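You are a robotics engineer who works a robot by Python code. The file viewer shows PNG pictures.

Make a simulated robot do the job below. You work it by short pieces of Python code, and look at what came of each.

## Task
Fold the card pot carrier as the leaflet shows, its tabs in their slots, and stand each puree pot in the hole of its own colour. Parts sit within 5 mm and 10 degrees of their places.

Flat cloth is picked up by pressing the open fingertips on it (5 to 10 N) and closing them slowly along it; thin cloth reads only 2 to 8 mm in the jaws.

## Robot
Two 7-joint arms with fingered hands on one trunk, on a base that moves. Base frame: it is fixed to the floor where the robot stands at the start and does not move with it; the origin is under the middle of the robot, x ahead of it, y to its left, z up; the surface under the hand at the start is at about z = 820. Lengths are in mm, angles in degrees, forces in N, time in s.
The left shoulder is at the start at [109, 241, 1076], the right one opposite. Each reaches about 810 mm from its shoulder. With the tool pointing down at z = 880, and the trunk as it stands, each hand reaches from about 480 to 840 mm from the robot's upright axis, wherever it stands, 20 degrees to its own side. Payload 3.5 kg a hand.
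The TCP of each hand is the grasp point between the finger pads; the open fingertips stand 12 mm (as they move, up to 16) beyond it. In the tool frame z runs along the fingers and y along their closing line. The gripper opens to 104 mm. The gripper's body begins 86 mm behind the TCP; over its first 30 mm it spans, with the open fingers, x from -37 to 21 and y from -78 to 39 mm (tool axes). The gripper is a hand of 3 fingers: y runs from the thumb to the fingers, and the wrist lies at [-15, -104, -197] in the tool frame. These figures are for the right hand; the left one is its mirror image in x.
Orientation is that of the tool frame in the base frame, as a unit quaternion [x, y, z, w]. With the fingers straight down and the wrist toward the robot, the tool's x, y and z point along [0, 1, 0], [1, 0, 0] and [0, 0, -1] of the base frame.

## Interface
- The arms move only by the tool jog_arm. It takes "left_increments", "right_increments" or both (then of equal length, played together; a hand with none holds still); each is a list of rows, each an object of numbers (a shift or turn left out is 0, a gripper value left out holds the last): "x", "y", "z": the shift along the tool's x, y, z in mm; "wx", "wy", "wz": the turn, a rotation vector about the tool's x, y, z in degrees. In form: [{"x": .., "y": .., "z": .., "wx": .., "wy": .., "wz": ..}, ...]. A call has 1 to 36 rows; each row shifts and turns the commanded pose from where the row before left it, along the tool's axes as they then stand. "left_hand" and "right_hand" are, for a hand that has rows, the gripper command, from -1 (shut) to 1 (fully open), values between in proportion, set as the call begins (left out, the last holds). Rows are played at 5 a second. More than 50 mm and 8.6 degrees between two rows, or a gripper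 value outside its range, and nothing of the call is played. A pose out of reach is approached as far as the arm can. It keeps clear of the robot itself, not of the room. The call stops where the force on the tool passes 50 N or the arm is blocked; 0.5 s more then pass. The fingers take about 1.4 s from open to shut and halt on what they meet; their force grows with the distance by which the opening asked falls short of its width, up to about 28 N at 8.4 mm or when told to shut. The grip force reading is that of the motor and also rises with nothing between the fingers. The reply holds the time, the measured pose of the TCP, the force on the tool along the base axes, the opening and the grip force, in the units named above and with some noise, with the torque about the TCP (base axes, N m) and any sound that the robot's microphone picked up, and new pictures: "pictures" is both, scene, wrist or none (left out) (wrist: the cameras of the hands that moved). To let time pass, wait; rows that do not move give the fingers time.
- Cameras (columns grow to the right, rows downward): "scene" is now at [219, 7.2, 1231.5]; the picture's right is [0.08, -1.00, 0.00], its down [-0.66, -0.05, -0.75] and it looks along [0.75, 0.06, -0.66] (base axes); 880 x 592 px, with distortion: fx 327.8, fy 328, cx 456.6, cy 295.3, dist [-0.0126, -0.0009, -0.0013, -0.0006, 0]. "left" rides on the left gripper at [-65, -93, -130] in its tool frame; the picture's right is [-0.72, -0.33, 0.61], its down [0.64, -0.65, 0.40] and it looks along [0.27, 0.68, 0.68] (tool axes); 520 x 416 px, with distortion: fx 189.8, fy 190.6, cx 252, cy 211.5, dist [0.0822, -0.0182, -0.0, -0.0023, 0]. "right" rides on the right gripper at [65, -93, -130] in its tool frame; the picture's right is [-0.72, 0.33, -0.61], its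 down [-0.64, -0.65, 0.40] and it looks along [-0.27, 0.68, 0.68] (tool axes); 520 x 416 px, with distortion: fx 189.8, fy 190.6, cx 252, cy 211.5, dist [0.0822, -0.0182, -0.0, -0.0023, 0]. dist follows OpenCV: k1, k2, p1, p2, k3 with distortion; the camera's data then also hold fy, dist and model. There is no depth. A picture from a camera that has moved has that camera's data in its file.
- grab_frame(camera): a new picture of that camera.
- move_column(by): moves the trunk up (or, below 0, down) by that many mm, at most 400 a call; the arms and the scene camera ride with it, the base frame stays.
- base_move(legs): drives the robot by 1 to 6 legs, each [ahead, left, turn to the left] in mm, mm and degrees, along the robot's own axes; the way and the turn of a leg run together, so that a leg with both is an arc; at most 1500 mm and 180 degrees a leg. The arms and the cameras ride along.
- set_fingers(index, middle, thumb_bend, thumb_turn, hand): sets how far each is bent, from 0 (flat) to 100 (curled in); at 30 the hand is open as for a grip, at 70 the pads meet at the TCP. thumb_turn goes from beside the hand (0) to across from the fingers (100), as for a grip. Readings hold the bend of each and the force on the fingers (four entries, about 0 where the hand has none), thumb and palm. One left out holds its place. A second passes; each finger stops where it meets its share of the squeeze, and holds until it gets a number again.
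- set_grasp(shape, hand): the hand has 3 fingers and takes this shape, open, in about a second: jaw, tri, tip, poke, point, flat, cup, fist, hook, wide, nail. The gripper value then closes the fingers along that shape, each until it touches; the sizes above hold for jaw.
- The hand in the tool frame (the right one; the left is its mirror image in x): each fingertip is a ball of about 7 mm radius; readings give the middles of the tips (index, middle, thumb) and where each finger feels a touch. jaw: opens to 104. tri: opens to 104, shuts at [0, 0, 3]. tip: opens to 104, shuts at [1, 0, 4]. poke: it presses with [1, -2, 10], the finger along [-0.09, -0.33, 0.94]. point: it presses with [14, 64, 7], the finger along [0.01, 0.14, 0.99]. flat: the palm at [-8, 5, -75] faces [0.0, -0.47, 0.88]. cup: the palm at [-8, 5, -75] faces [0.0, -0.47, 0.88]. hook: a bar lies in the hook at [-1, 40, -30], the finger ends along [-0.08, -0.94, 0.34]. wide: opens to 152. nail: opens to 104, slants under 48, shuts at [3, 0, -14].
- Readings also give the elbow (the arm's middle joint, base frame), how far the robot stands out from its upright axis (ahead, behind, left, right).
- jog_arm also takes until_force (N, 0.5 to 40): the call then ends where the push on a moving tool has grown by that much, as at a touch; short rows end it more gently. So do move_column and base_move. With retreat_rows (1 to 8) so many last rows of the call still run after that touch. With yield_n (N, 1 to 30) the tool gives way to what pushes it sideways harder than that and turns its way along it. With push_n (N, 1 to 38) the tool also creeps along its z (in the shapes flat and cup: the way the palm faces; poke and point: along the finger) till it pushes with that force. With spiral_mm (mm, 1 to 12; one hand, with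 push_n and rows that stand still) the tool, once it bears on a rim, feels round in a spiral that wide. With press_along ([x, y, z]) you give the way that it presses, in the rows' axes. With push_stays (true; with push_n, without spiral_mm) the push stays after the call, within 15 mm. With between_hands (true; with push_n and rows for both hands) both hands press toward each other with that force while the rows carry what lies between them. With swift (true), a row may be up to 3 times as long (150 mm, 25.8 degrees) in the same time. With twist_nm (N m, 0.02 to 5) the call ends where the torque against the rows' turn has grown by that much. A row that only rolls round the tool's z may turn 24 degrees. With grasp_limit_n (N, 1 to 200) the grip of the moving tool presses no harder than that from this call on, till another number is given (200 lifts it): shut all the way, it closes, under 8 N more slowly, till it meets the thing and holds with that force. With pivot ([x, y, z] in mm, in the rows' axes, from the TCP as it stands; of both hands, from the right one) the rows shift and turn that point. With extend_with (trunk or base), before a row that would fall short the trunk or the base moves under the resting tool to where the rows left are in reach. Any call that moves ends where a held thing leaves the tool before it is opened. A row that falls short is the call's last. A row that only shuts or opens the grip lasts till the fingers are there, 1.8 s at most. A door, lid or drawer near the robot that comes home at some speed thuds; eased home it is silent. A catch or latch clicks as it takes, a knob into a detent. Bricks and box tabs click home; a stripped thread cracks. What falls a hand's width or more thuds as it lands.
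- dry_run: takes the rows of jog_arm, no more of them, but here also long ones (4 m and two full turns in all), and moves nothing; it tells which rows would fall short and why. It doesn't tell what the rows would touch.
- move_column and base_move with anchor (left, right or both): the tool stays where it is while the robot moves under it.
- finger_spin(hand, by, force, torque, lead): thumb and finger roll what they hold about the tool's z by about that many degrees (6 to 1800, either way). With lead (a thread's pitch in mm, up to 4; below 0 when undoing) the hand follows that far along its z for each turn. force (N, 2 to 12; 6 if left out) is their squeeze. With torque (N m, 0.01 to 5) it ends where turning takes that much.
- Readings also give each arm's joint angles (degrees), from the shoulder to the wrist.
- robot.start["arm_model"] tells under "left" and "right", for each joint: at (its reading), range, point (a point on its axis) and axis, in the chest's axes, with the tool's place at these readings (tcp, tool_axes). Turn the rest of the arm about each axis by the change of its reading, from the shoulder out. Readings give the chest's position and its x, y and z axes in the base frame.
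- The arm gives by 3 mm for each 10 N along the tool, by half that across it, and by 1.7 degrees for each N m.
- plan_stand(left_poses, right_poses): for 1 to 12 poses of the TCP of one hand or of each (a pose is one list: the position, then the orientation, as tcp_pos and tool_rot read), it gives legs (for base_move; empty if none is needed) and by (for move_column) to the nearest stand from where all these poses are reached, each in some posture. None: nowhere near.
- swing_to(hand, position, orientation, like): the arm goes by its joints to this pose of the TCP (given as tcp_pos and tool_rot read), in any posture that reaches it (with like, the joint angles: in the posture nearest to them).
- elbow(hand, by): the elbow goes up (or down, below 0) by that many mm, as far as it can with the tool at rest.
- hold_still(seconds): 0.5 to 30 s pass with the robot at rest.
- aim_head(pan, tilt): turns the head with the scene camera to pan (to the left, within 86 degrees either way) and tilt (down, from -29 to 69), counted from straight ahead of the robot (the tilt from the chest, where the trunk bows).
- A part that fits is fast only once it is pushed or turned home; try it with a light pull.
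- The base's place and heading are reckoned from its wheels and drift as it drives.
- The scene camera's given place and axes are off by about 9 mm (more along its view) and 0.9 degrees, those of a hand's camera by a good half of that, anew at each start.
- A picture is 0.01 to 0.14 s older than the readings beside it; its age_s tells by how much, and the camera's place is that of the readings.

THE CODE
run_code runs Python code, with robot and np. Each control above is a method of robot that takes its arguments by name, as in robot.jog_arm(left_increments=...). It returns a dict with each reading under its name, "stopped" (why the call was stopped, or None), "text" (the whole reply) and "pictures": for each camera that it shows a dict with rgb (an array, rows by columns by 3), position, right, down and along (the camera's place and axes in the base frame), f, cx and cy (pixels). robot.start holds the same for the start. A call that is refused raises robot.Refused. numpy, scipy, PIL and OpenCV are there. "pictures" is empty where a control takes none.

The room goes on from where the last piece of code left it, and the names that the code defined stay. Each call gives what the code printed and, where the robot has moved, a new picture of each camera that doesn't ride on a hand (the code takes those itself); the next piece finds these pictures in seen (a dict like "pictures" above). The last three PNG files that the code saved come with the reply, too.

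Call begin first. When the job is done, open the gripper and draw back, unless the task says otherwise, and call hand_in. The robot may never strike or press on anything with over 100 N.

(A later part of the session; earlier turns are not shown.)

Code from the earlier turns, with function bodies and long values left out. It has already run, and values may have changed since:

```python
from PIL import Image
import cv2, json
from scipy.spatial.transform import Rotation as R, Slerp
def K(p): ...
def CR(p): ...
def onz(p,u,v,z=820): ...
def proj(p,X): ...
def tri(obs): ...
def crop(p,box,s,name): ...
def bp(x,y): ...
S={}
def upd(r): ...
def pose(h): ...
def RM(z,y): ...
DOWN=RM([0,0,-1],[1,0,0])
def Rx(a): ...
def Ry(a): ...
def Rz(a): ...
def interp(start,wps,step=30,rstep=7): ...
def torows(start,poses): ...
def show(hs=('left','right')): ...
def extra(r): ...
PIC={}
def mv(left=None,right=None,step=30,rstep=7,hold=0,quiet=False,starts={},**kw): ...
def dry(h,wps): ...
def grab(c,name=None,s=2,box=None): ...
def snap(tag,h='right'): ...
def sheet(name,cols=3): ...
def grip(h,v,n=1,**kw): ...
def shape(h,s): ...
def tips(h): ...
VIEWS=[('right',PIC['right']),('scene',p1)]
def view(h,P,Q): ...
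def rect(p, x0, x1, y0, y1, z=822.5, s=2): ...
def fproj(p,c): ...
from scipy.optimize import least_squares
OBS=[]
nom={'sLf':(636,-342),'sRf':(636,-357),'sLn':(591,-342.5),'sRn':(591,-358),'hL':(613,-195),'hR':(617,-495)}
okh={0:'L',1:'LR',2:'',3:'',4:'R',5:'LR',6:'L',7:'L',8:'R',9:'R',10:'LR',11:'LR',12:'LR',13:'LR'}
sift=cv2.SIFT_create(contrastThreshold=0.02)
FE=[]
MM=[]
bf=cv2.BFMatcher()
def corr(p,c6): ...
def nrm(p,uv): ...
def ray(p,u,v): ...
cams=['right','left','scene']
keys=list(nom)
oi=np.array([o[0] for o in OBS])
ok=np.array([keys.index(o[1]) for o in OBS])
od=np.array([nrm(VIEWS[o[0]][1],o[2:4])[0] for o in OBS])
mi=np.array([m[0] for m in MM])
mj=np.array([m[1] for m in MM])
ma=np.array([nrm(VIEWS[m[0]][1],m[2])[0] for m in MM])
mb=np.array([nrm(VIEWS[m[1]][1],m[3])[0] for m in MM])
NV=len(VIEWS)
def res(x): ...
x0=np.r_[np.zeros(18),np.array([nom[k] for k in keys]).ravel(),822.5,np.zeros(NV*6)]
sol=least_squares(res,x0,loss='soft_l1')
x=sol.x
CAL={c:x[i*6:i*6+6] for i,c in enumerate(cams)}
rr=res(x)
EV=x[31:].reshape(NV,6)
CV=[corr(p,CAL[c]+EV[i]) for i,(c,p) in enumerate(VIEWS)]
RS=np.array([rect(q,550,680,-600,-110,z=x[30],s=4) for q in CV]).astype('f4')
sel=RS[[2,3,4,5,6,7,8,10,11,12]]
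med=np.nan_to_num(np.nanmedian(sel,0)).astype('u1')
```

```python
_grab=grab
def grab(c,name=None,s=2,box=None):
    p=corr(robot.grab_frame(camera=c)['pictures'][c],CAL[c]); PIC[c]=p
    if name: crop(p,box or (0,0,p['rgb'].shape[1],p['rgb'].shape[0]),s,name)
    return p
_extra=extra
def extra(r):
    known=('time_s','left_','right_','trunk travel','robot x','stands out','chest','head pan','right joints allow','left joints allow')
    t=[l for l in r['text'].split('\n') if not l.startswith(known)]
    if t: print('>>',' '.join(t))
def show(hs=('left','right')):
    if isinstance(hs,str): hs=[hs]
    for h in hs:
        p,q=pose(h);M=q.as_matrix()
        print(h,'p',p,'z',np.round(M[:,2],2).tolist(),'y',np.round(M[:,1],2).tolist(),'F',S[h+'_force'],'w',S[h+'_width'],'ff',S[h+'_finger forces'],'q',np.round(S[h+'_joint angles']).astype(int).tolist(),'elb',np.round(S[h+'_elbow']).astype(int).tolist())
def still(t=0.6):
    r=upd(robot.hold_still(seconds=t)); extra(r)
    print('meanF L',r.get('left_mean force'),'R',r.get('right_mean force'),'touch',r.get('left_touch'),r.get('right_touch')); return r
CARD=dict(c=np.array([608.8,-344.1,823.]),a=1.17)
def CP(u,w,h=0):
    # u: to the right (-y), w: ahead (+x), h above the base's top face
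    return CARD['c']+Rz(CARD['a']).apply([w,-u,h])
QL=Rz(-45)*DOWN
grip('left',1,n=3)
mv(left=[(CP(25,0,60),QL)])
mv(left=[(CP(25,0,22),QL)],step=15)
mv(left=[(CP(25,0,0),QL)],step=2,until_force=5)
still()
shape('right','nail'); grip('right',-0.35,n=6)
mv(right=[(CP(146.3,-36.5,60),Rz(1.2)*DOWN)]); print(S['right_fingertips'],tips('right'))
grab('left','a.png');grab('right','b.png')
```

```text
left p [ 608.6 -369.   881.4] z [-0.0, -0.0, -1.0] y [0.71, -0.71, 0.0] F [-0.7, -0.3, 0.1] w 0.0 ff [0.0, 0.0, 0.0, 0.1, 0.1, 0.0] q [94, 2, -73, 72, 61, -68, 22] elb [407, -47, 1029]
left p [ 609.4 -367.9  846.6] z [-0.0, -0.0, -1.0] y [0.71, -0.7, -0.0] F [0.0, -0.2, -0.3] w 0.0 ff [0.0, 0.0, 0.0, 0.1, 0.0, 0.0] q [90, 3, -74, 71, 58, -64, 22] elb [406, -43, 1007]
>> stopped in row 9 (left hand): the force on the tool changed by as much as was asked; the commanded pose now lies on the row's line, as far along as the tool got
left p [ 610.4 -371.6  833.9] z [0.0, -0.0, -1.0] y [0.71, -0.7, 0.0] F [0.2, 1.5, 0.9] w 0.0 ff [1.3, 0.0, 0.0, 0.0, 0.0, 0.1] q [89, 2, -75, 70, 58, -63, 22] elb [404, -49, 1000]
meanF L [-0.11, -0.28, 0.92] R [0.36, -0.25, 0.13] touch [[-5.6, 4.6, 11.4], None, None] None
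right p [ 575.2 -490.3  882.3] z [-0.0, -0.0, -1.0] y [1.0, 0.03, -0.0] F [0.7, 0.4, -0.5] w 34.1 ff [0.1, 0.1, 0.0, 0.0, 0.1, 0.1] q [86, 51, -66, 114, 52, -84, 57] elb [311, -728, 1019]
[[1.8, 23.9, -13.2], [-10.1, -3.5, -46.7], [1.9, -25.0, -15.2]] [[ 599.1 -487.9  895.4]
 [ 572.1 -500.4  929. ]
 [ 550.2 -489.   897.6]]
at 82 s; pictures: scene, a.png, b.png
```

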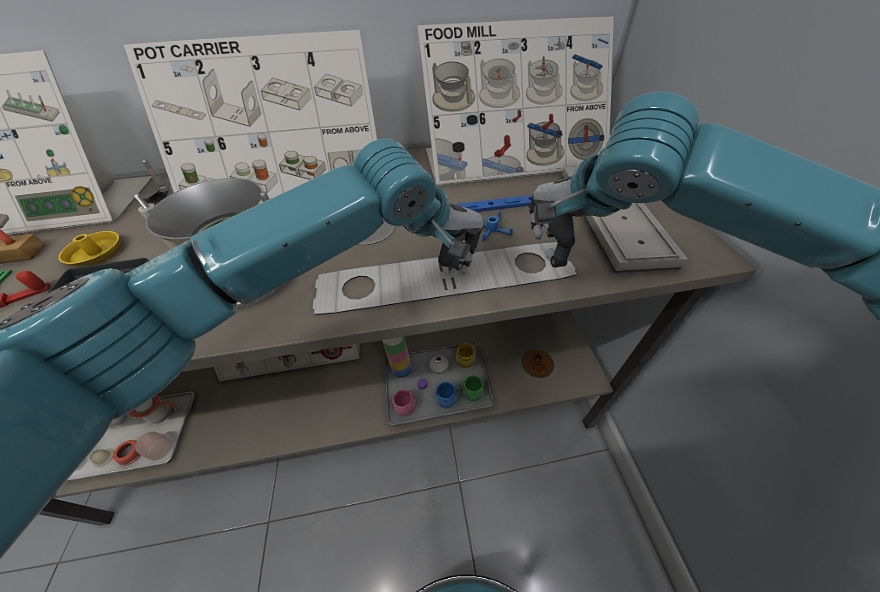

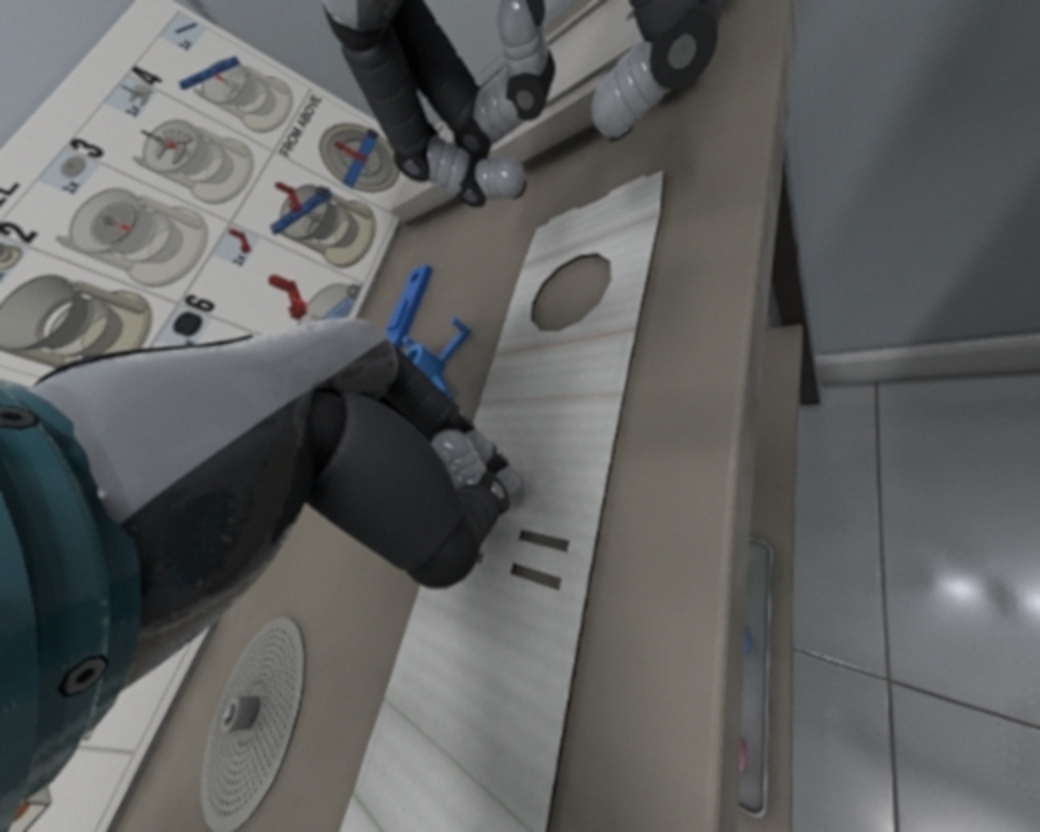

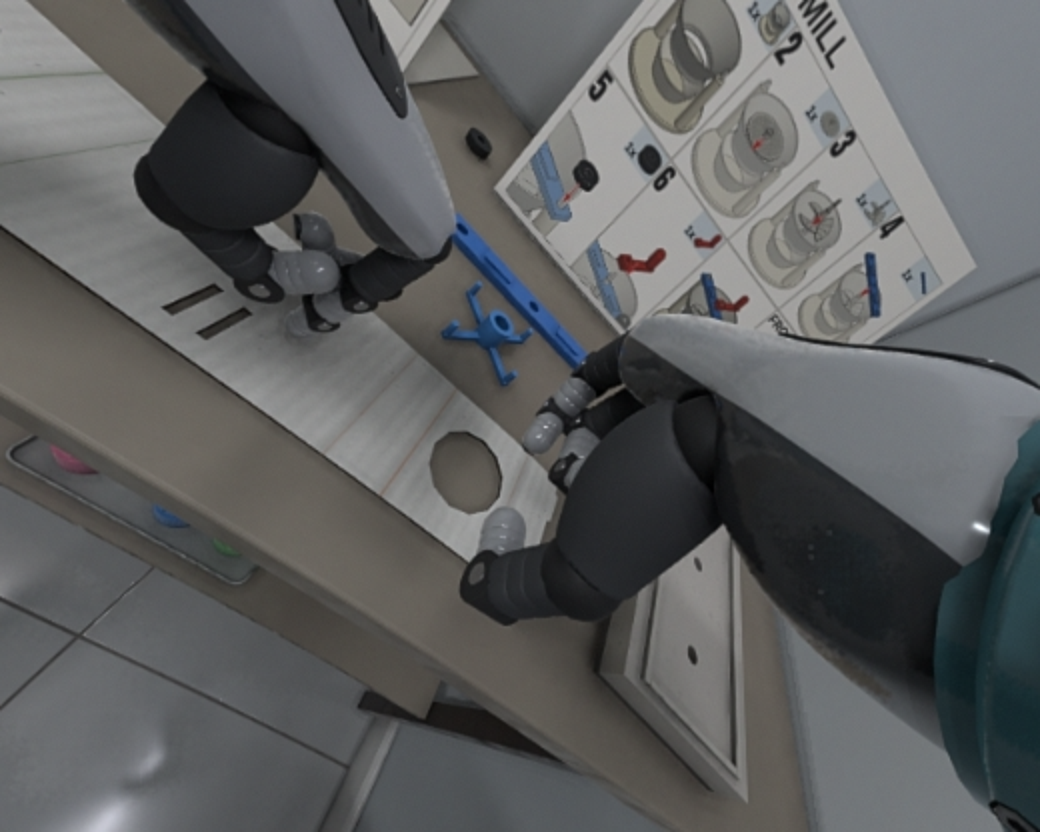

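```python
def rel(h,d,step=10,rot=None,**kw):
    p,q=pose(h); return mv(**{h:[(p+np.array(d,float),q if rot is None else rot*q)]},step=step,**kw)
rel('left',[0,0,-2.2]); still()
QR=Rz(1.2)*DOWN
T=CP(146.3,-36.5,0)+np.array([0.5,-2,0])
mv(right=[(T+[0,0,8],QR)],step=15,hold=1)
print(tips('right'))
mv(right=[(T+[0,0,-16],QR)],step=2,until_force=3)
still(); print(tips('right'))
grab('left','a.png',4,(200,30,400,230));grab('right','b.png',4,(150,150,350,350))
```

```text
left p [ 609.6 -369.7  834. ] z [-0.0, -0.01, -1.0] y [0.71, -0.71, 0.0] F [-1.8, -0.1, 3.9] w 0.0 ff [3.9, 0.0, 0.0, 0.0, 0.1, 0.1] q [89, 2, -75, 70, 58, -63, 22] elb [403, -47, 1001]
meanF L [-0.58, -0.17, 3.31] R [0.19, 0.08, 0.18] touch [[-4.5, 3.4, 10.7], None, None] None
right p [ 577.4 -493.5  830.8] z [0.0, 0.0, -1.0] y [1.0, 0.02, 0.0] F [0.0, 0.7, 0.8] w 34.1 ff [0.1, 0.0, 0.0, 0.0, 0.1, 0.0] q [80, 52, -69, 114, 46, -77, 59] elb [304, -732, 999]
[[ 601.2 -491.2  844.1]
 [ 574.  -503.7  877.5]
 [ 552.3 -492.2  845.9]]
>> stopped in row 11 (right hand): the force on the tool changed by as much as was asked; the commanded pose now lies on the row's line, as far along as the tool got
right p [ 574.5 -493.2  813.3] z [0.0, 0.0, -1.0] y [1.0, 0.02, 0.0] F [0.4, -0.3, 1.0] w 34.1 ff [1.4, 0.0, 0.0, 0.0, 0.0, 0.1] q [78, 52, -70, 113, 43, -75, 60] elb [300, -732, 991]
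meanF L [0.33, 0.1, 1.0] R [-0.21, -0.09, 1.04] touch None [[4.9, 19.6, -5.8], None, None]
[[ 598.4 -490.6  827.9]
 [ 571.2 -503.3  860. ]
 [ 549.6 -491.8  828.4]]
at 88 s; pictures: scene, a.png, b.png
```

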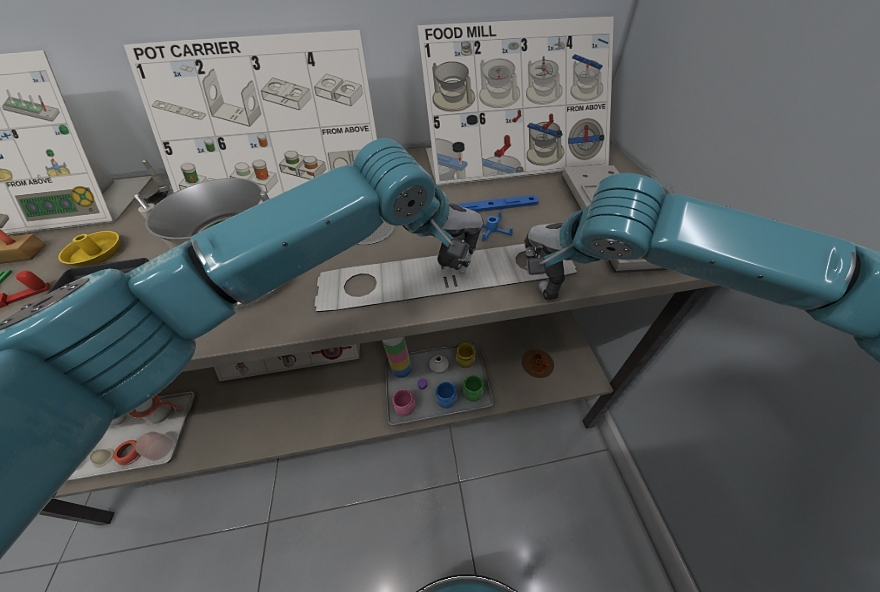

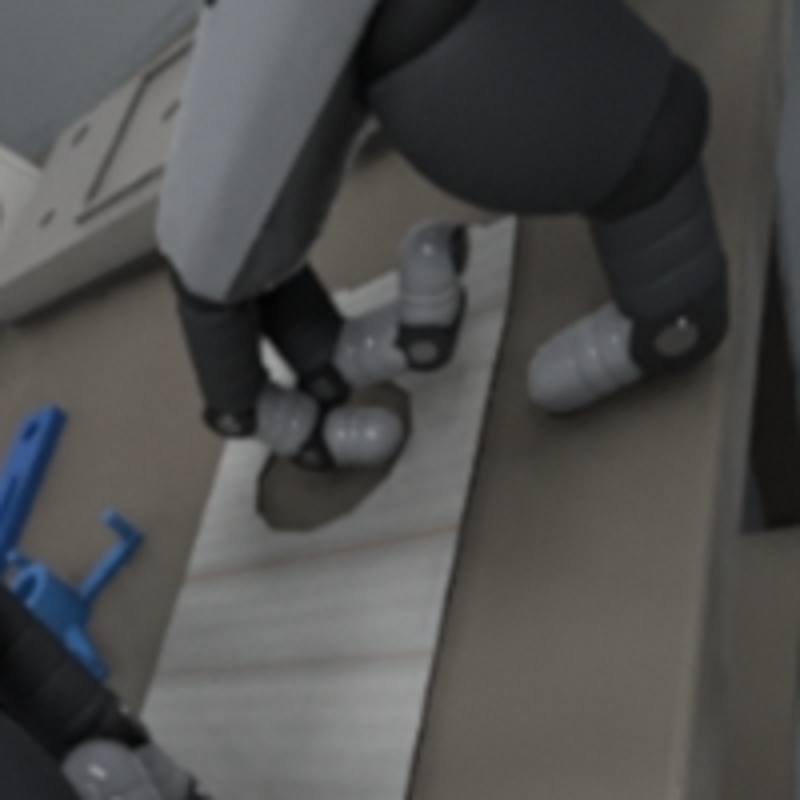

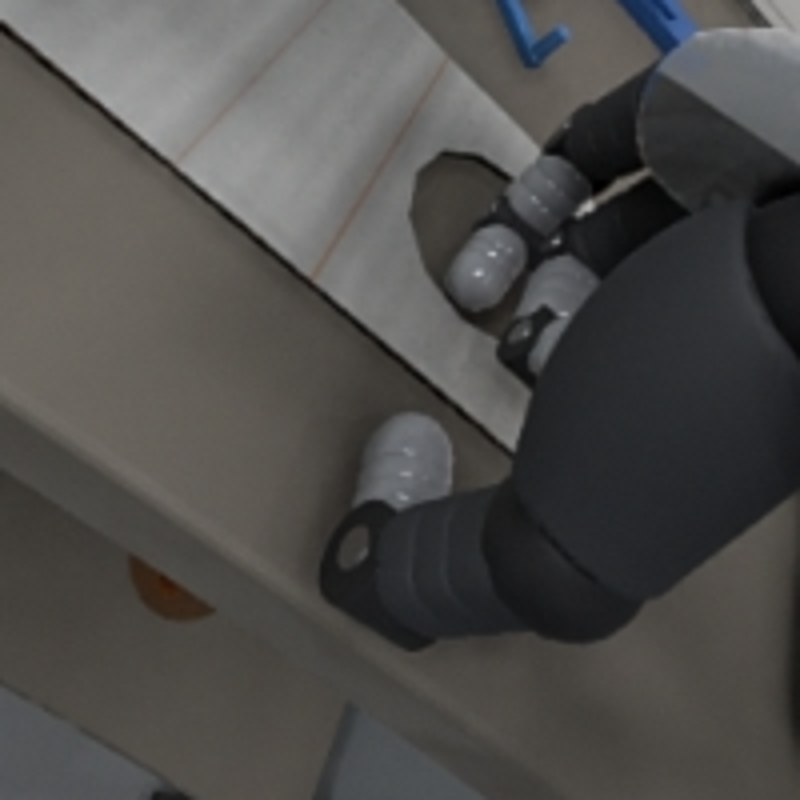

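```python
r=upd(robot.jog_arm(right_increments=[{'z':0.}]*3,push_n=3)); extra(r); show('right')
r=upd(robot.jog_arm(right_increments=[{'z':0.}]*10,push_n=3,right_hand=-1,grasp_limit_n=6)); extra(r); show('right')
still(); print(tips('right'))
grab('left','a.png',4,(200,30,400,230))
rel('right',[0,1,10],step=4); still(); print(tips('right'))
grab('left','b.png',4,(200,30,400,230));grab('right','c.png',4,(150,150,350,350))
```

```text
right p [ 574.9 -493.2  812.9] z [0.01, 0.0, -1.0] y [1.0, 0.02, 0.01] F [-0.3, 0.4, 2.9] w 34.2 ff [2.9, 0.1, 0.0, 0.0, 0.0, 0.0] q [78, 52, -70, 113, 43, -75, 60] elb [300, -732, 991]
right p [ 575.2 -492.5  812. ] z [0.01, 0.0, -1.0] y [1.0, 0.02, 0.01] F [1.1, -1.2, 2.3] w 18.3 ff [4.4, 0.1, 0.0, 0.0, 4.2, 0.0] q [78, 52, -70, 113, 43, -75, 60] elb [300, -732, 991]
meanF L [-0.05, 0.05, 0.39] R [0.8, 0.09, 2.6] touch [[-4.8, 4.6, 10.5], None, None] [[6.2, 13.5, -8.7], None, [-0.7, -8.9, -7.4]]
[[ 591.9 -489.   826.2]
 [ 572.  -501.1  870.3]
 [ 561.4 -490.6  827.4]]
right p [ 576.1 -492.9  821.8] z [0.0, 0.0, -1.0] y [1.0, 0.02, 0.0] F [-1.1, 0.0, -0.7] w 17.4 ff [1.2, 0.0, 0.0, 0.0, 1.1, 0.1] q [79, 51, -69, 114, 44, -76, 59] elb [301, -732, 996]
meanF L [-0.04, 0.27, 1.12] R [-0.24, 0.03, -0.47] touch [[-4.4, 4.9, 11.3], None, None] [[3.9, 12.8, -7.8], None, [-2.1, -8.3, -7.9]]
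[[ 591.9 -489.8  836.3]
 [ 572.9 -502.4  876.2]
 [ 562.5 -492.1  837.9]]
at 94 s; pictures: scene, a.png, b.png, c.png
```

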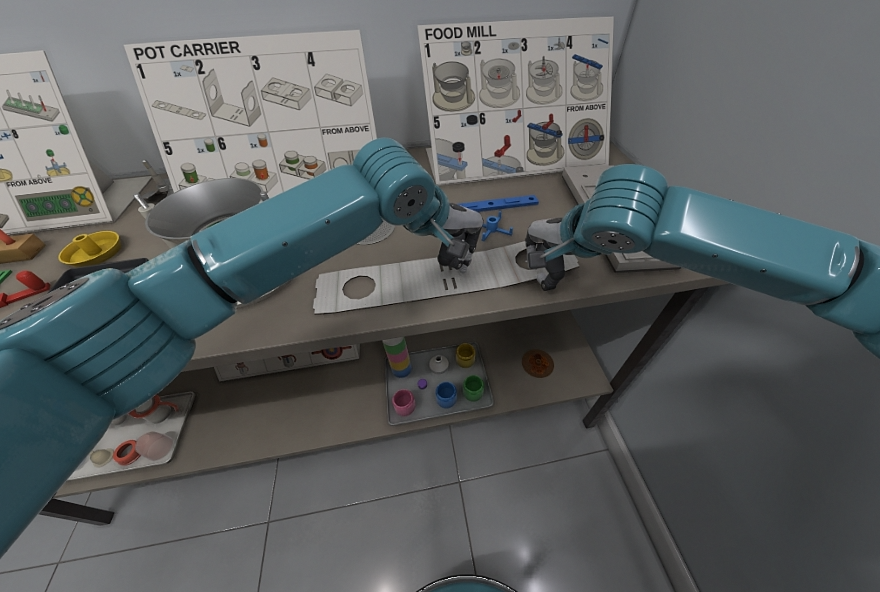

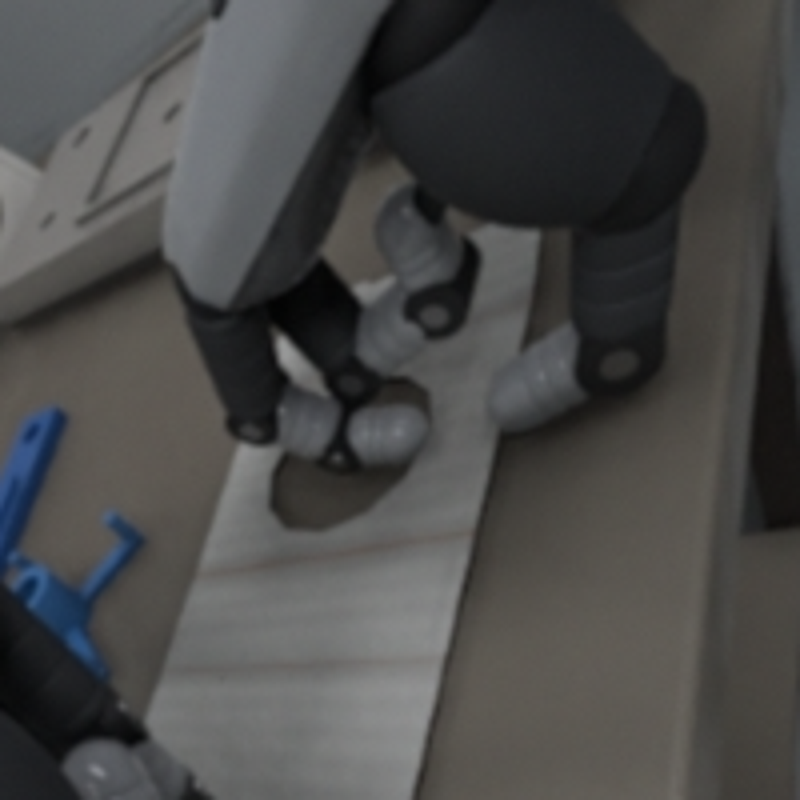

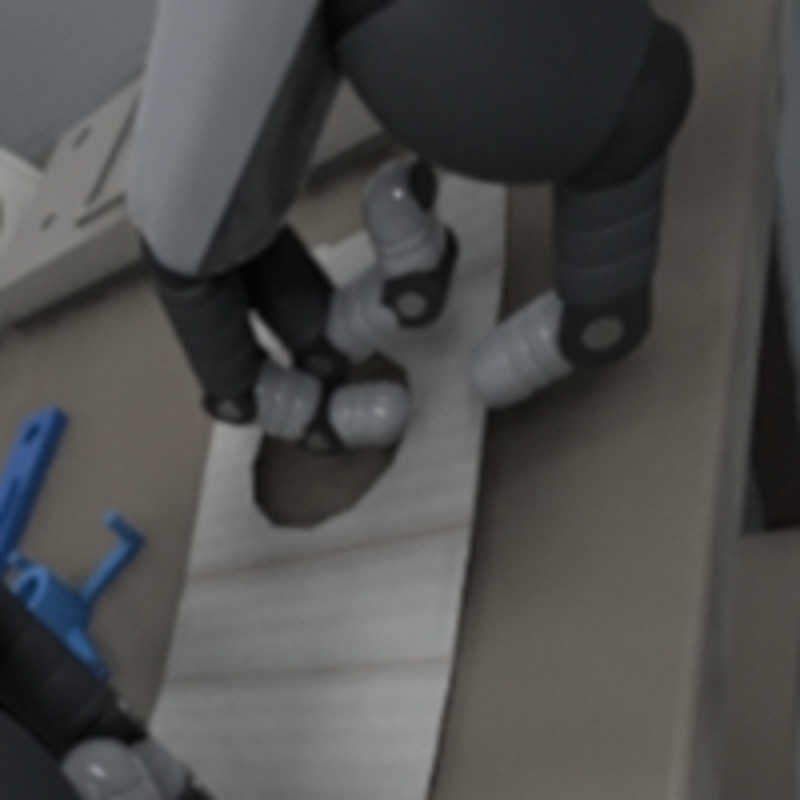

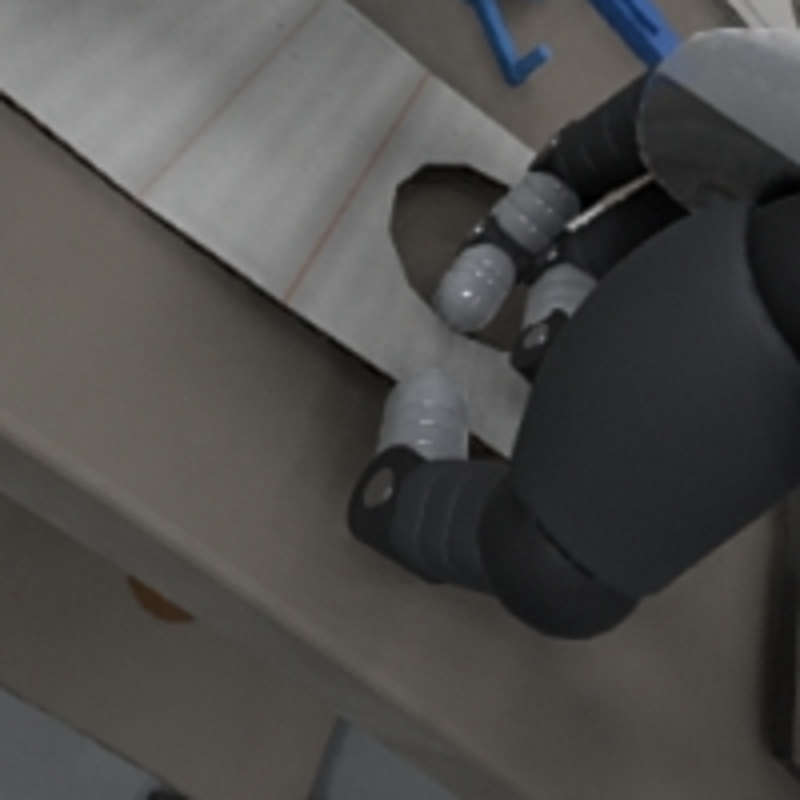

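```python
rel('left',[0,0,15],quiet=True)
mv(left=[(CP(-45,0,24),QL)],hold=1)
rel('left',[0,0,-20],step=1.5,until_force=2)
def hold(h,n=7):
    p,q=pose(h); d=q.inv().apply([0,0,-1.])
    r=upd(robot.jog_arm(**{h+'_increments':[{'z':0.}]*5},push_n=n,press_along=[float(v) for v in d],push_stays=True)); extra(r); show(h)
hold('left'); still()
def arc(u0,rad,a0,a1,n=6):
    return [(u0+rad*np.cos(np.radians(a)),rad*np.sin(np.radians(a))) for a in np.linspace(a0,a1,n+1)]
p,q=pose('right'); pts=arc(77.4,69,8.5,35)
wps=[(p+np.array([0,-(u-pts[0][0]),h-pts[0][1]]),q) for u,h in pts[1:]]
mv(right=wps); still()
grab('left','a.png',4,(200,30,400,230));grab('right','b.png',2)
```

```text
left p [ 606.3 -299.   848.6] z [-0.0, -0.0, -1.0] y [0.71, -0.7, 0.0] F [-0.8, 0.3, 0.3] w 0.0 ff [0.0, 0.1, 0.0, 0.0, 0.1, 0.1] q [88, 15, -72, 83, 60, -66, 20] elb [396, 19, 997]
>> stopped in row 11 (left hand): the force on the tool changed by as much as was asked; the commanded pose now lies on the row's line, as far along as the tool got
left p [ 607.9 -299.2  834.7] z [-0.0, -0.0, -1.0] y [0.71, -0.7, 0.0] F [0.3, 0.0, -0.8] w 0.0 ff [0.0, 0.0, 0.0, 0.0, 0.0, 0.1] q [86, 15, -72, 83, 59, -65, 20] elb [395, 22, 990]
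left p [ 607.  -300.2  833.4] z [0.0, -0.01, -1.0] y [0.71, -0.71, 0.0] F [-0.1, -0.7, 6.3] w 0.0 ff [6.7, 0.0, 0.0, 0.0, 0.0, 0.0] q [86, 15, -72, 83, 58, -65, 20] elb [397, 22, 990]
meanF L [-0.71, 0.02, 7.29] R [0.24, 0.79, -0.39] touch [[-4.4, 1.7, 9.4], None, None] [[1.9, 11.1, -7.8], None, [-0.6, -7.9, -7.9]]
>> stopped in row 6 (right hand): the held thing left the tool; the commanded pose is now the measured one
right p [ 575.1 -480.   852.5] z [0.01, 0.0, -1.0] y [1.0, 0.02, 0.01] F [-1.1, 0.9, -0.4] w 6.8 ff [0.1, 0.0, 0.1, 0.1, 0.0, 0.0] q [82, 50, -67, 114, 47, -81, 59] elb [312, -725, 1007]
meanF L [-1.69, 2.02, 7.1] R [-0.19, -0.28, -0.01] touch [[-4.7, 4.4, 11.1], None, None] None
at 104 s; pictures: scene, a.png, b.png
```

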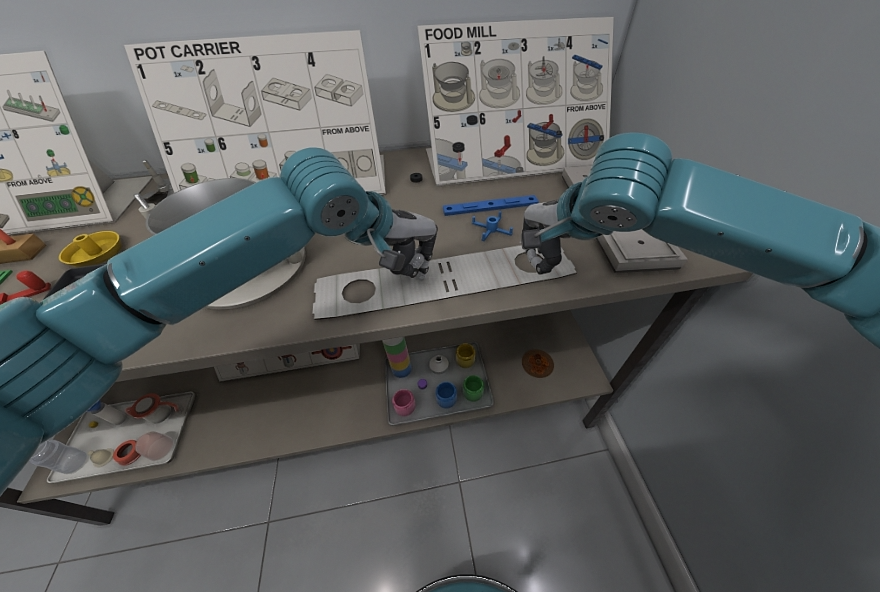

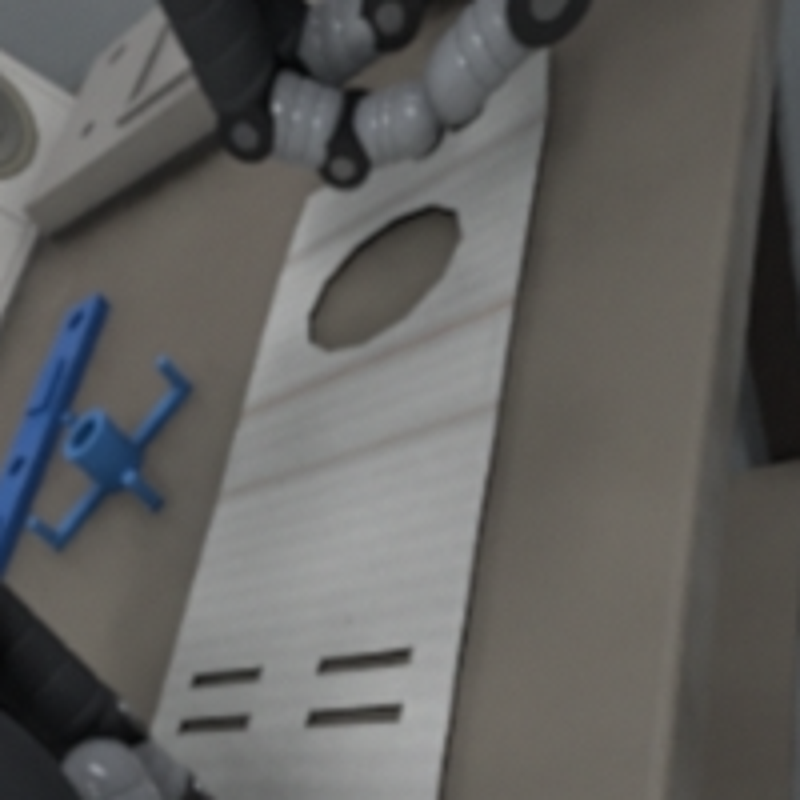

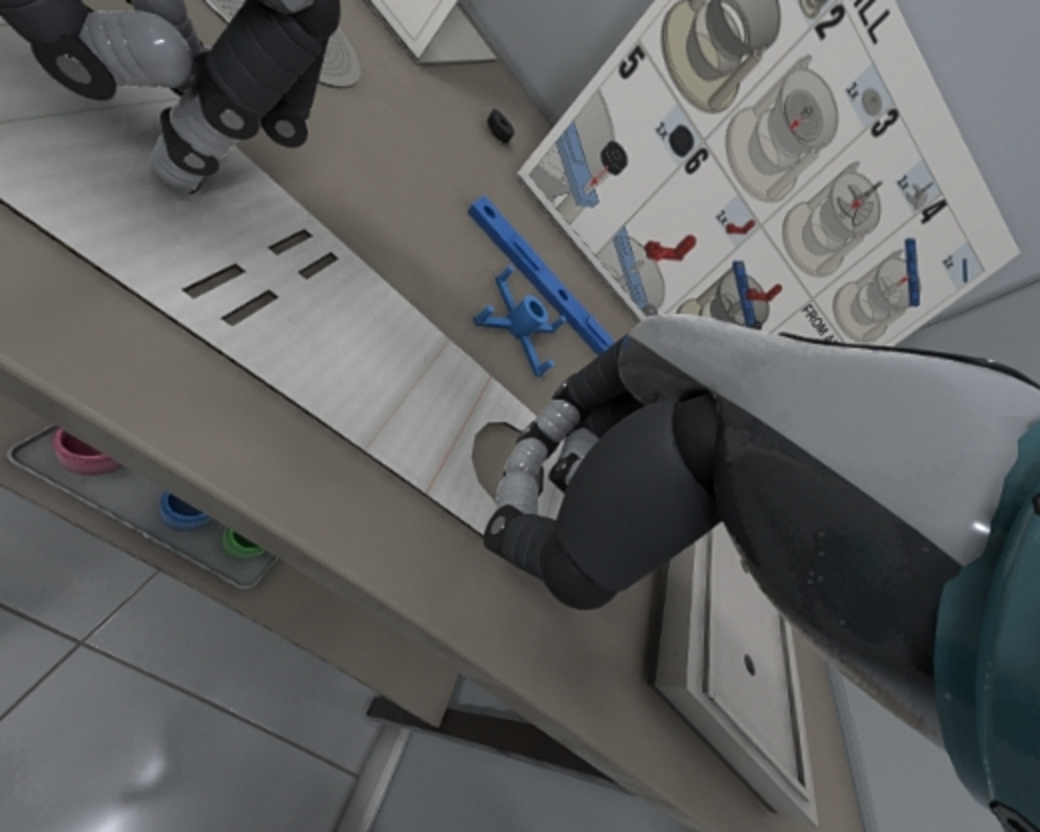

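```python
AM=robot.start['arm_model']
def fk(h,q,chest=None):
    m=AM[h];Rm=np.eye(3);t=np.zeros(3);pts=[];axs=[]
    for i in range(7):
        a=np.array(m['axis'][i]);a=a/np.linalg.norm(a);p=np.array(m['point'][i])
        pts.append(Rm@p+t);axs.append(Rm@a)
        Ri=R.from_rotvec(a*np.radians(q[i]-m['at'][i])).as_matrix()
        t=t+Rm@(p-Ri@p);Rm=Rm@Ri
    P=Rm@np.array(m['tcp'])+t;M=Rm@np.array(m['tool_axes']).T
    c,Cx=chest or (np.array(S['chest position']),np.array(S['chest axes']).T)
    return Cx@P+c,Cx@M,np.array(pts)@Cx.T+c,np.array(axs)@Cx.T
for h in ('left','right'):
    P,M,pts,ax=fk(h,S[h+'_joint angles']);print(P,pose(h)[0],np.degrees((R.from_matrix(M).inv()*pose(h)[1]).magnitude()),pts[3],S[h+'_elbow'])
def ik(h,P,Q,q0,chest=None,it=60,mid=0.02):
    rg=np.array(AM[h]['range']);q=np.array(q0,float);Qm=Q.as_matrix()
    for k in range(it):
        p,M,pts,ax=fk(h,q,chest)
        e=np.r_[(P-p)/200,R.from_matrix(Qm@M.T).as_rotvec()]
        J=np.vstack([np.cross(ax,p-pts).T/200,ax.T])
        if np.linalg.norm(e)<1e-3 and k>3: break
        Jp=J.T@np.linalg.inv(J@J.T+1e-3*np.eye(6))
        s=(q-rg.mean(1))/(rg[:,1]-rg[:,0])*2
        dq=Jp@e+(np.eye(7)-Jp@J)@(-mid*s**5*5)
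        dq*=min(1,0.3/np.abs(dq).max());q=np.clip(q+np.degrees(dq),rg[:,0],rg[:,1])
    return q,np.linalg.norm(e)*200,pts
def FRONT(phi,yaw=0,pitch=0): # right hand, phi=0: fingers on top, thumb beneath; +phi: fingers go to the left
    return Rx(-phi)*Rz(yaw)*Ry(pitch)*RM([1,0,0],[0,0,1])
c0=np.array(S['chest position']);Cx0=np.array(S['chest axes']).T
for dx,dz in [(0,0),(-120,0),(-120,-100),(-200,-100)]:
  for pitch in (0,30):
    ch=(c0+[dx,0,dz],Cx0);q=S['right_joint angles'];print('dx,dz,pitch',dx,dz,pitch)
    q,e,_=ik('right',np.array([520,-540,823.]),FRONT(0,0,45),q,ch,200)
    for phi,u,hh in [(0,197,0),(45,162,85),(90,77,120),(135,16,95),(180,-8,34),(225,10,45),(270,8,18)]:
        q,e,pts=ik('right',np.array([520,-344-u,823.+hh]),FRONT(phi,0,pitch),q,ch,100)
        print('  ',phi,np.round(q).astype(int),round(e,1),'elb',np.round(pts[3]),'wr',np.round(pts[5]))
```

```text
[ 605.3 -300.1  834.2] [ 606.4 -298.6  834. ] 0.10030754584893084 [393.9  19.5 990.2] [392.8, 21.9, 987.1]
[ 574.3 -481.9  853.3] [ 575.1 -480.2  852.4] 0.05150261371484303 [ 310.7 -725.6 1004.4] [311.9, -725.2, 1006.7]
dx,dz,pitch 0 0 0
   0 [  35   52  -76   99 -100  -87  135] 0.0 elb [ 186. -735.  885.] wr [ 323. -556.  719.]
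   45 [ 44  71 -75 124 -98 -57  95] 0.0 elb [ 174. -790.  973.] wr [ 323. -591.  845.]
   90 [ 65  68 -78 142 -34 -36   7] 0.0 elb [ 217. -782.  992.] wr [ 323. -525.  958.]
   135 [ 91  44 -95 142   9 -72 -46] 0.0 elb [ 336. -702. 1018.] wr [ 323. -423. 1003.]
   180 [  96   18 -108  127   22 -100  -68] 0.0 elb [ 398. -583. 1026.] wr [ 323. -321.  961.]
   225 [ 108    0 -123  116   44 -115  -83] 0.1 elb [ 409. -490. 1081.] wr [ 323. -269.  931.]
   270 [ 107  -23 -147   98   61 -115 -101] 25.4 elb [ 380. -381. 1066.] wr [ 322. -245.  828.]
dx,dz,pitch 0 0 30
   0 [ 39  67 -75 127 -64 -70 115] 0.0 elb [ 174. -779.  948.] wr [ 297. -556.  831.]
   45 [ 52  65 -75 142 -45 -71  50] 0.0 elb [ 207. -774.  958.] wr [ 297. -511.  924.]
   90 [ 65  41 -82 142 -33 -88 -10] 0.0 elb [ 299. -690.  923.] wr [ 297. -413.  958.]
   135 [ 71  26 -95 130 -32 -99 -49] 0.0 elb [ 341. -620.  916.] wr [ 297. -344.  923.]
   180 [  71   20 -107  117  -32 -104  -79] 0.1 elb [ 348. -590.  908.] wr [ 297. -321.  849.]
   225 [  80   23 -116  121  -28 -112 -116] 0.1 elb [ 363. -605.  943.] wr [ 297. -349.  852.]
   270 [  80   22 -121  118  -31 -115 -157] 0.2 elb [ 363. -606.  943.] wr [ 297. -360.  826.]
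dx,dz,pitch -120 0 0
   0 [  42   39  -63   76 -103  -72  146] 0.1 elb [ 115. -681.  859.] wr [ 323. -556.  719.]
   45 [  51   56  -65  101 -103  -42  109] 0.0 elb [ 109. -750.  931.] wr [ 323. -591.  845.]
   90 [ 81  57 -85 116 -35 -24  18] 0.0 elb [ 161. -750. 1002.] wr [ 323. -525.  958.]
   135 [ 116   35 -119  116   12  -46  -29] 0.0 elb [ 245. -667. 1115.] wr [ 323. -423. 1003.]
   180 [ 120    8 -131  104   37  -65  -57] 0.1 elb [ 283. -534. 1138.] wr [ 323. -321.  962.]
   225 [ 120   -7 -137   94   52  -85  -89] 0.2 elb [ 280. -458. 1133.] wr [ 323. -269.  931.]
   270 [ 103  -16 -146   75   42 -107 -123] 0.2 elb [ 273. -416. 1044.] wr [ 323. -248.  826.]
dx,dz,pitch -120 0 30
   0 [ 44  53 -61 106 -58 -51 112] 0.0 elb [ 100. -739.  908.] wr [ 297. -556.  831.]
   45 [ 62  54 -70 119 -36 -56  51] 0.0 elb [ 140. -741.  948.] wr [ 297. -511.  924.]
   90 [ 78  39 -83 119 -23 -71  -1] 0.0 elb [ 214. -680.  965.] wr [ 297. -413.  958.]
   135 [ 85  25 -97 109 -19 -81 -37] 0.0 elb [ 254. -615.  975.] wr [ 297. -344.  923.]
   180 [  85   16 -112   97  -17  -86  -67] 0.0 elb [ 265. -572.  969.] wr [ 297. -321.  849.]
   225 [  94   17 -122  100  -11  -93 -103] 0.1 elb [ 275. -580. 1007.] wr [ 297. -349.  852.]
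   270 [  98   12 -134   97   -8  -98 -136] 0.1 elb [ 282. -557. 1024.] wr [ 297. -360.  826.]
dx,dz,pitch -120 -100 0
   0 [ 46  49 -60  98 -91 -64 132] 0.0 elb [ 112. -723.  797.] wr [ 323. -556.  719.]
   45 [ 59  63 -60 113 -83 -33  95] 0.0 elb [ 110. -770.  872.] wr [ 323. -591.  845.]
   90 [108  59 -98 121 -12 -25  12] 0.0 elb [ 167. -757.  984.] wr [ 323. -525.  958.]
   135 [ 141   32 -128  118   28  -38  -26] 0.1 elb [ 214. -653. 1120.] wr [ 323. -423. 1003.]
   180 [ 139    7 -132  108   53  -58  -61] 0.2 elb [ 246. -530. 1132.] wr [ 323. -321.  962.]
   225 [ 137   -5 -135  100   64  -81  -95] 0.2 elb [ 250. -465. 1118.] wr [ 323. -269.  931.]
   270 [ 123  -17 -145   89   55 -104 -122] 0.2 elb [ 264. -411. 1045.] wr [ 323. -248.  826.]
dx,dz,pitch -120 -100 30
   0 [ 56  60 -61 119 -37 -54  98] 0.0 elb [ 110. -763.  856.] wr [ 297. -556.  831.]
   45 [ 79  57 -71 126 -15 -61  41] 0.0 elb [ 158. -753.  904.] wr [ 297. -511.  924.]
   90 [ 96  40 -84 123  -4 -76  -4] 0.0 elb [ 234. -685.  941.] wr [ 297. -413.  958.]
   135 [103  26 -99 116  -1 -85 -37] 0.0 elb [ 271. -619.  965.] wr [ 297. -344.  923.]
   180 [ 105   17 -116  109    0  -90  -66] 0.0 elb [ 284. -574.  967.] wr [ 297. -321.  849.]
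   225 [ 116   16 -128  112    6  -94  -99] 0.1 elb [ 281. -575. 1016.] wr [ 297. -349.  852.]
   270 [ 121    9 -140  111    9  -97 -130] 0.1 elb [ 282. -541. 1039.] wr [ 297. -360.  826.]
dx,dz,pitch -200 -100 0
   0 [  50   35  -50   77 -102  -53  143] 0.0 elb [  73. -669.  776.] wr [ 323. -556.  719.]
   45 [  62   49  -53   93 -103  -23  113] 0.0 elb [  77. -725.  842.] wr [ 323. -591.  845.]
   90 [  65   34  -35  100 -129   31   97] 0.0 elb [ 121. -669.  828.] wr [ 323. -525.  958.]
   135 [  83   27  -55   97 -141   60   85] 0.0 elb [ 173. -630.  889.] wr [ 323. -423. 1003.]
   180 [  94   16  -79   88 -150   79   71] 0.1 elb [ 201. -571.  930.] wr [ 323. -321.  961.]
   225 [ 106    7 -101   79 -149   94   52] 0.1 elb [ 210. -521.  981.] wr [ 323. -270.  931.]
   270 [ 107   -7 -127   67 -153  102   34] 0.0 elb [ 205. -456.  970.] wr [ 323. -248.  826.]
dx,dz,pitch -200 -100 30
   0 [ 58  48 -54 100 -36 -41  93] 0.0 elb [  71. -721.  829.] wr [ 297. -556.  831.]
   45 [ 83  49 -72 107 -15 -50  42] 0.0 elb [ 114. -722.  904.] wr [ 297. -511.  924.]
   90 [100  35 -88 104  -3 -62   0] 0.0 elb [ 170. -662.  958.] wr [ 297. -413.  958.]
   135 [ 107   22 -104   97    2  -69  -33] 0.0 elb [ 198. -598.  984.] wr [ 297. -344.  923.]
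   180 [ 108   12 -119   90    3  -74  -63] 0.1 elb [ 208. -552.  979.] wr [ 297. -321.  849.]
   225 [ 116   12 -131   93    8  -77  -97] 0.1 elb [ 204. -554. 1018.] wr [ 297. -349.  852.]
   270 [ 118    7 -141   92    9  -81 -131] 0.2 elb [ 205. -533. 1026.] wr [ 297. -360.  826.]
at 104 s; pictures: none, as the robot has not moved
```

```python
rel('left',[0,0,25],quiet=True)
mv(left=[(CP(-80,-20,90),QL)],right=[(CP(130,-20,90),Rz(30)*DOWN)])
HW=46.25;LA=77.4;L1=34.1;L2=69.5;L3=32.6;LT=3.0;TH=3.0
def chain(ang):
    # mid-plane hinge points (u,h) for one side; h=0 at the base's top face
    pts=[np.array([LA,-TH/2])];a=0
    for L,d in zip((L1,L2,L3),ang):
        a+=d;pts.append(pts[-1]+L*np.array([np.cos(np.radians(a)),np.sin(np.radians(a))]))
    return pts
def model(aR=(0,0,0),aL=(0,0,0),off=1.5):
    segs=[]
    def poly(P,close=True): segs.append(np.array(P+([P[0]] if close else [])))
    poly([CP(-LA,-HW),CP(LA,-HW),CP(LA,HW),CP(-LA,HW)])
    for su in (-1,1):
        for sw in (-1,1): poly([CP(su*7.3+a,sw*22.05+b) for a,b in ((-2.25,-13),(2.25,-13),(2.25,13),(-2.25,13))])
    for sg,ang in ((1,aR),(-1,aL)):
        if ang is None: continue
        pts=chain(ang);cum=np.radians(np.cumsum(ang))
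        def P(i,s,w):
            d=np.array([np.cos(cum[i]),np.sin(cum[i])]);n=np.array([-d[1],d[0]]);q=pts[i]+d*s+n*off;return CP(sg*q[0],w,q[1])
        poly([P(0,0,-HW),P(0,L1,-HW),P(0,L1,HW),P(0,0,HW)]);poly([P(1,0,-HW),P(1,L2,-HW),P(1,L2,HW),P(1,0,HW)])
        poly([P(1,L2/2+26.5*np.cos(t),26.5*np.sin(t)) for t in np.arange(12)*np.pi/6])
        poly([P(2,s,w) for s,w in [(0,-HW),(L3,-43.5),(L3,-34),(L3+LT,-33),(L3+LT,-11),(L3,-10),(L3,10),(L3+LT,11),(L3+LT,33),(L3,34),(L3,43.5),(0,HW)]])
    return segs
def overlay(p,segs,name=None,box=None,s=3,pts=None,col=(255,0,0)):
    H,W=p['rgb'].shape[:2];box=box or (0,0,W,H)
    im=Image.fromarray(p['rgb']).crop(box);a=np.array(im.resize((int(im.width*s),int(im.height*s)),Image.BICUBIC))
    for sg in segs:
        P=np.vstack([np.linspace(sg[i],sg[i+1],6) for i in range(len(sg)-1)]);c=(P-p['position'])@CR(p).T
        if (c[:,2]<5).any() or ((c[:,0]**2+c[:,1]**2)/c[:,2]**2>4).any(): continue
        uv=(fproj(p,c)+0.5-np.array(box[:2]))*s-0.5
        cv2.polylines(a,[np.round(uv*16).astype(np.int32)],False,col,1,cv2.LINE_AA,4)
    for X in (pts if pts is not None else []):
        uv=(proj(p,X)[0]+0.5-np.array(box[:2]))*s-0.5;cv2.circle(a,tuple(np.round(uv).astype(int).tolist()),3,(0,255,255),-1)
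    if name: Image.fromarray(a).save(name)
    return a
def slots(p,cen=None,verbose=True):
    cen=CARD['c'] if cen is None else cen
    x1=cen[0]+70;y1=cen[1]+50
    a=rect(p,x1-140,x1,y1-100,y1,z=823.3,s=4); g=cv2.cvtColor(a,cv2.COLOR_RGB2GRAY).astype('f4')
    bg=cv2.morphologyEx(cv2.GaussianBlur(g,(0,0),2),cv2.MORPH_CLOSE,np.ones((41,41)))
    m=(g<bg*0.75).astype('u1'); n,lab,st,ce=cv2.connectedComponentsWithStats(m)
    sl=[(x1-ce[k][1]/4,y1-ce[k][0]/4) for k in range(1,n) if 88<st[k,3]<125 and 10<st[k,2]<45 and st[k,4]>1000]
    if len(sl)!=4:
        if verbose: print('slots found',np.round(sl,1).tolist())
        return None
    sl=np.array(sorted(sl,key=lambda t:-t[0]));d=sl[:2].mean(0)-sl[2:].mean(0)
    return sl.mean(0),np.degrees(np.arctan2(d[1],d[0]))
for c in ('scene','left','right'): print(c,slots(grab(c)))
a=np.vstack([rect(PIC[c],470,680,-600,-110,z=820,s=3) for c in ('scene','left','right')])
for k in range(3):
  for xx in range(470,681,10): cv2.line(a,(0,k*630+int((680-xx)*3)),(16 if xx%50 else 40,k*630+int((680-xx)*3)),(255,255,0),1)
Image.fromarray(a).save('a.png')
```

```text
left p [ 585.9 -266.4  912.4] z [-0.0, 0.0, -1.0] y [0.7, -0.71, -0.0] F [-0.4, -0.4, -0.2] w 0.0 ff [0.0, 0.0, 0.0, 0.1, 0.1, 0.1] q [92, 21, -66, 93, 65, -75, 22] elb [395, 51, 1024]
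right p [ 591.4 -474.5  914.8] z [-0.0, -0.0, -1.0] y [0.87, 0.5, -0.0] F [0.2, 0.1, 0.3] w 0.0 ff [0.0, 0.1, 0.1, 0.0, 0.0, 0.0] q [89, 50, -62, 104, 71, -73, 21] elb [315, -729, 1028]
scene (array([ 609.9, -347.5]), np.float64(2.779847536604196))
left (array([ 609.3, -348.2]), np.float64(2.5640665008072894))
right (array([ 610.3, -345.7]), np.float64(3.040726724873053))
at 106 s; pictures: scene, a.png
```

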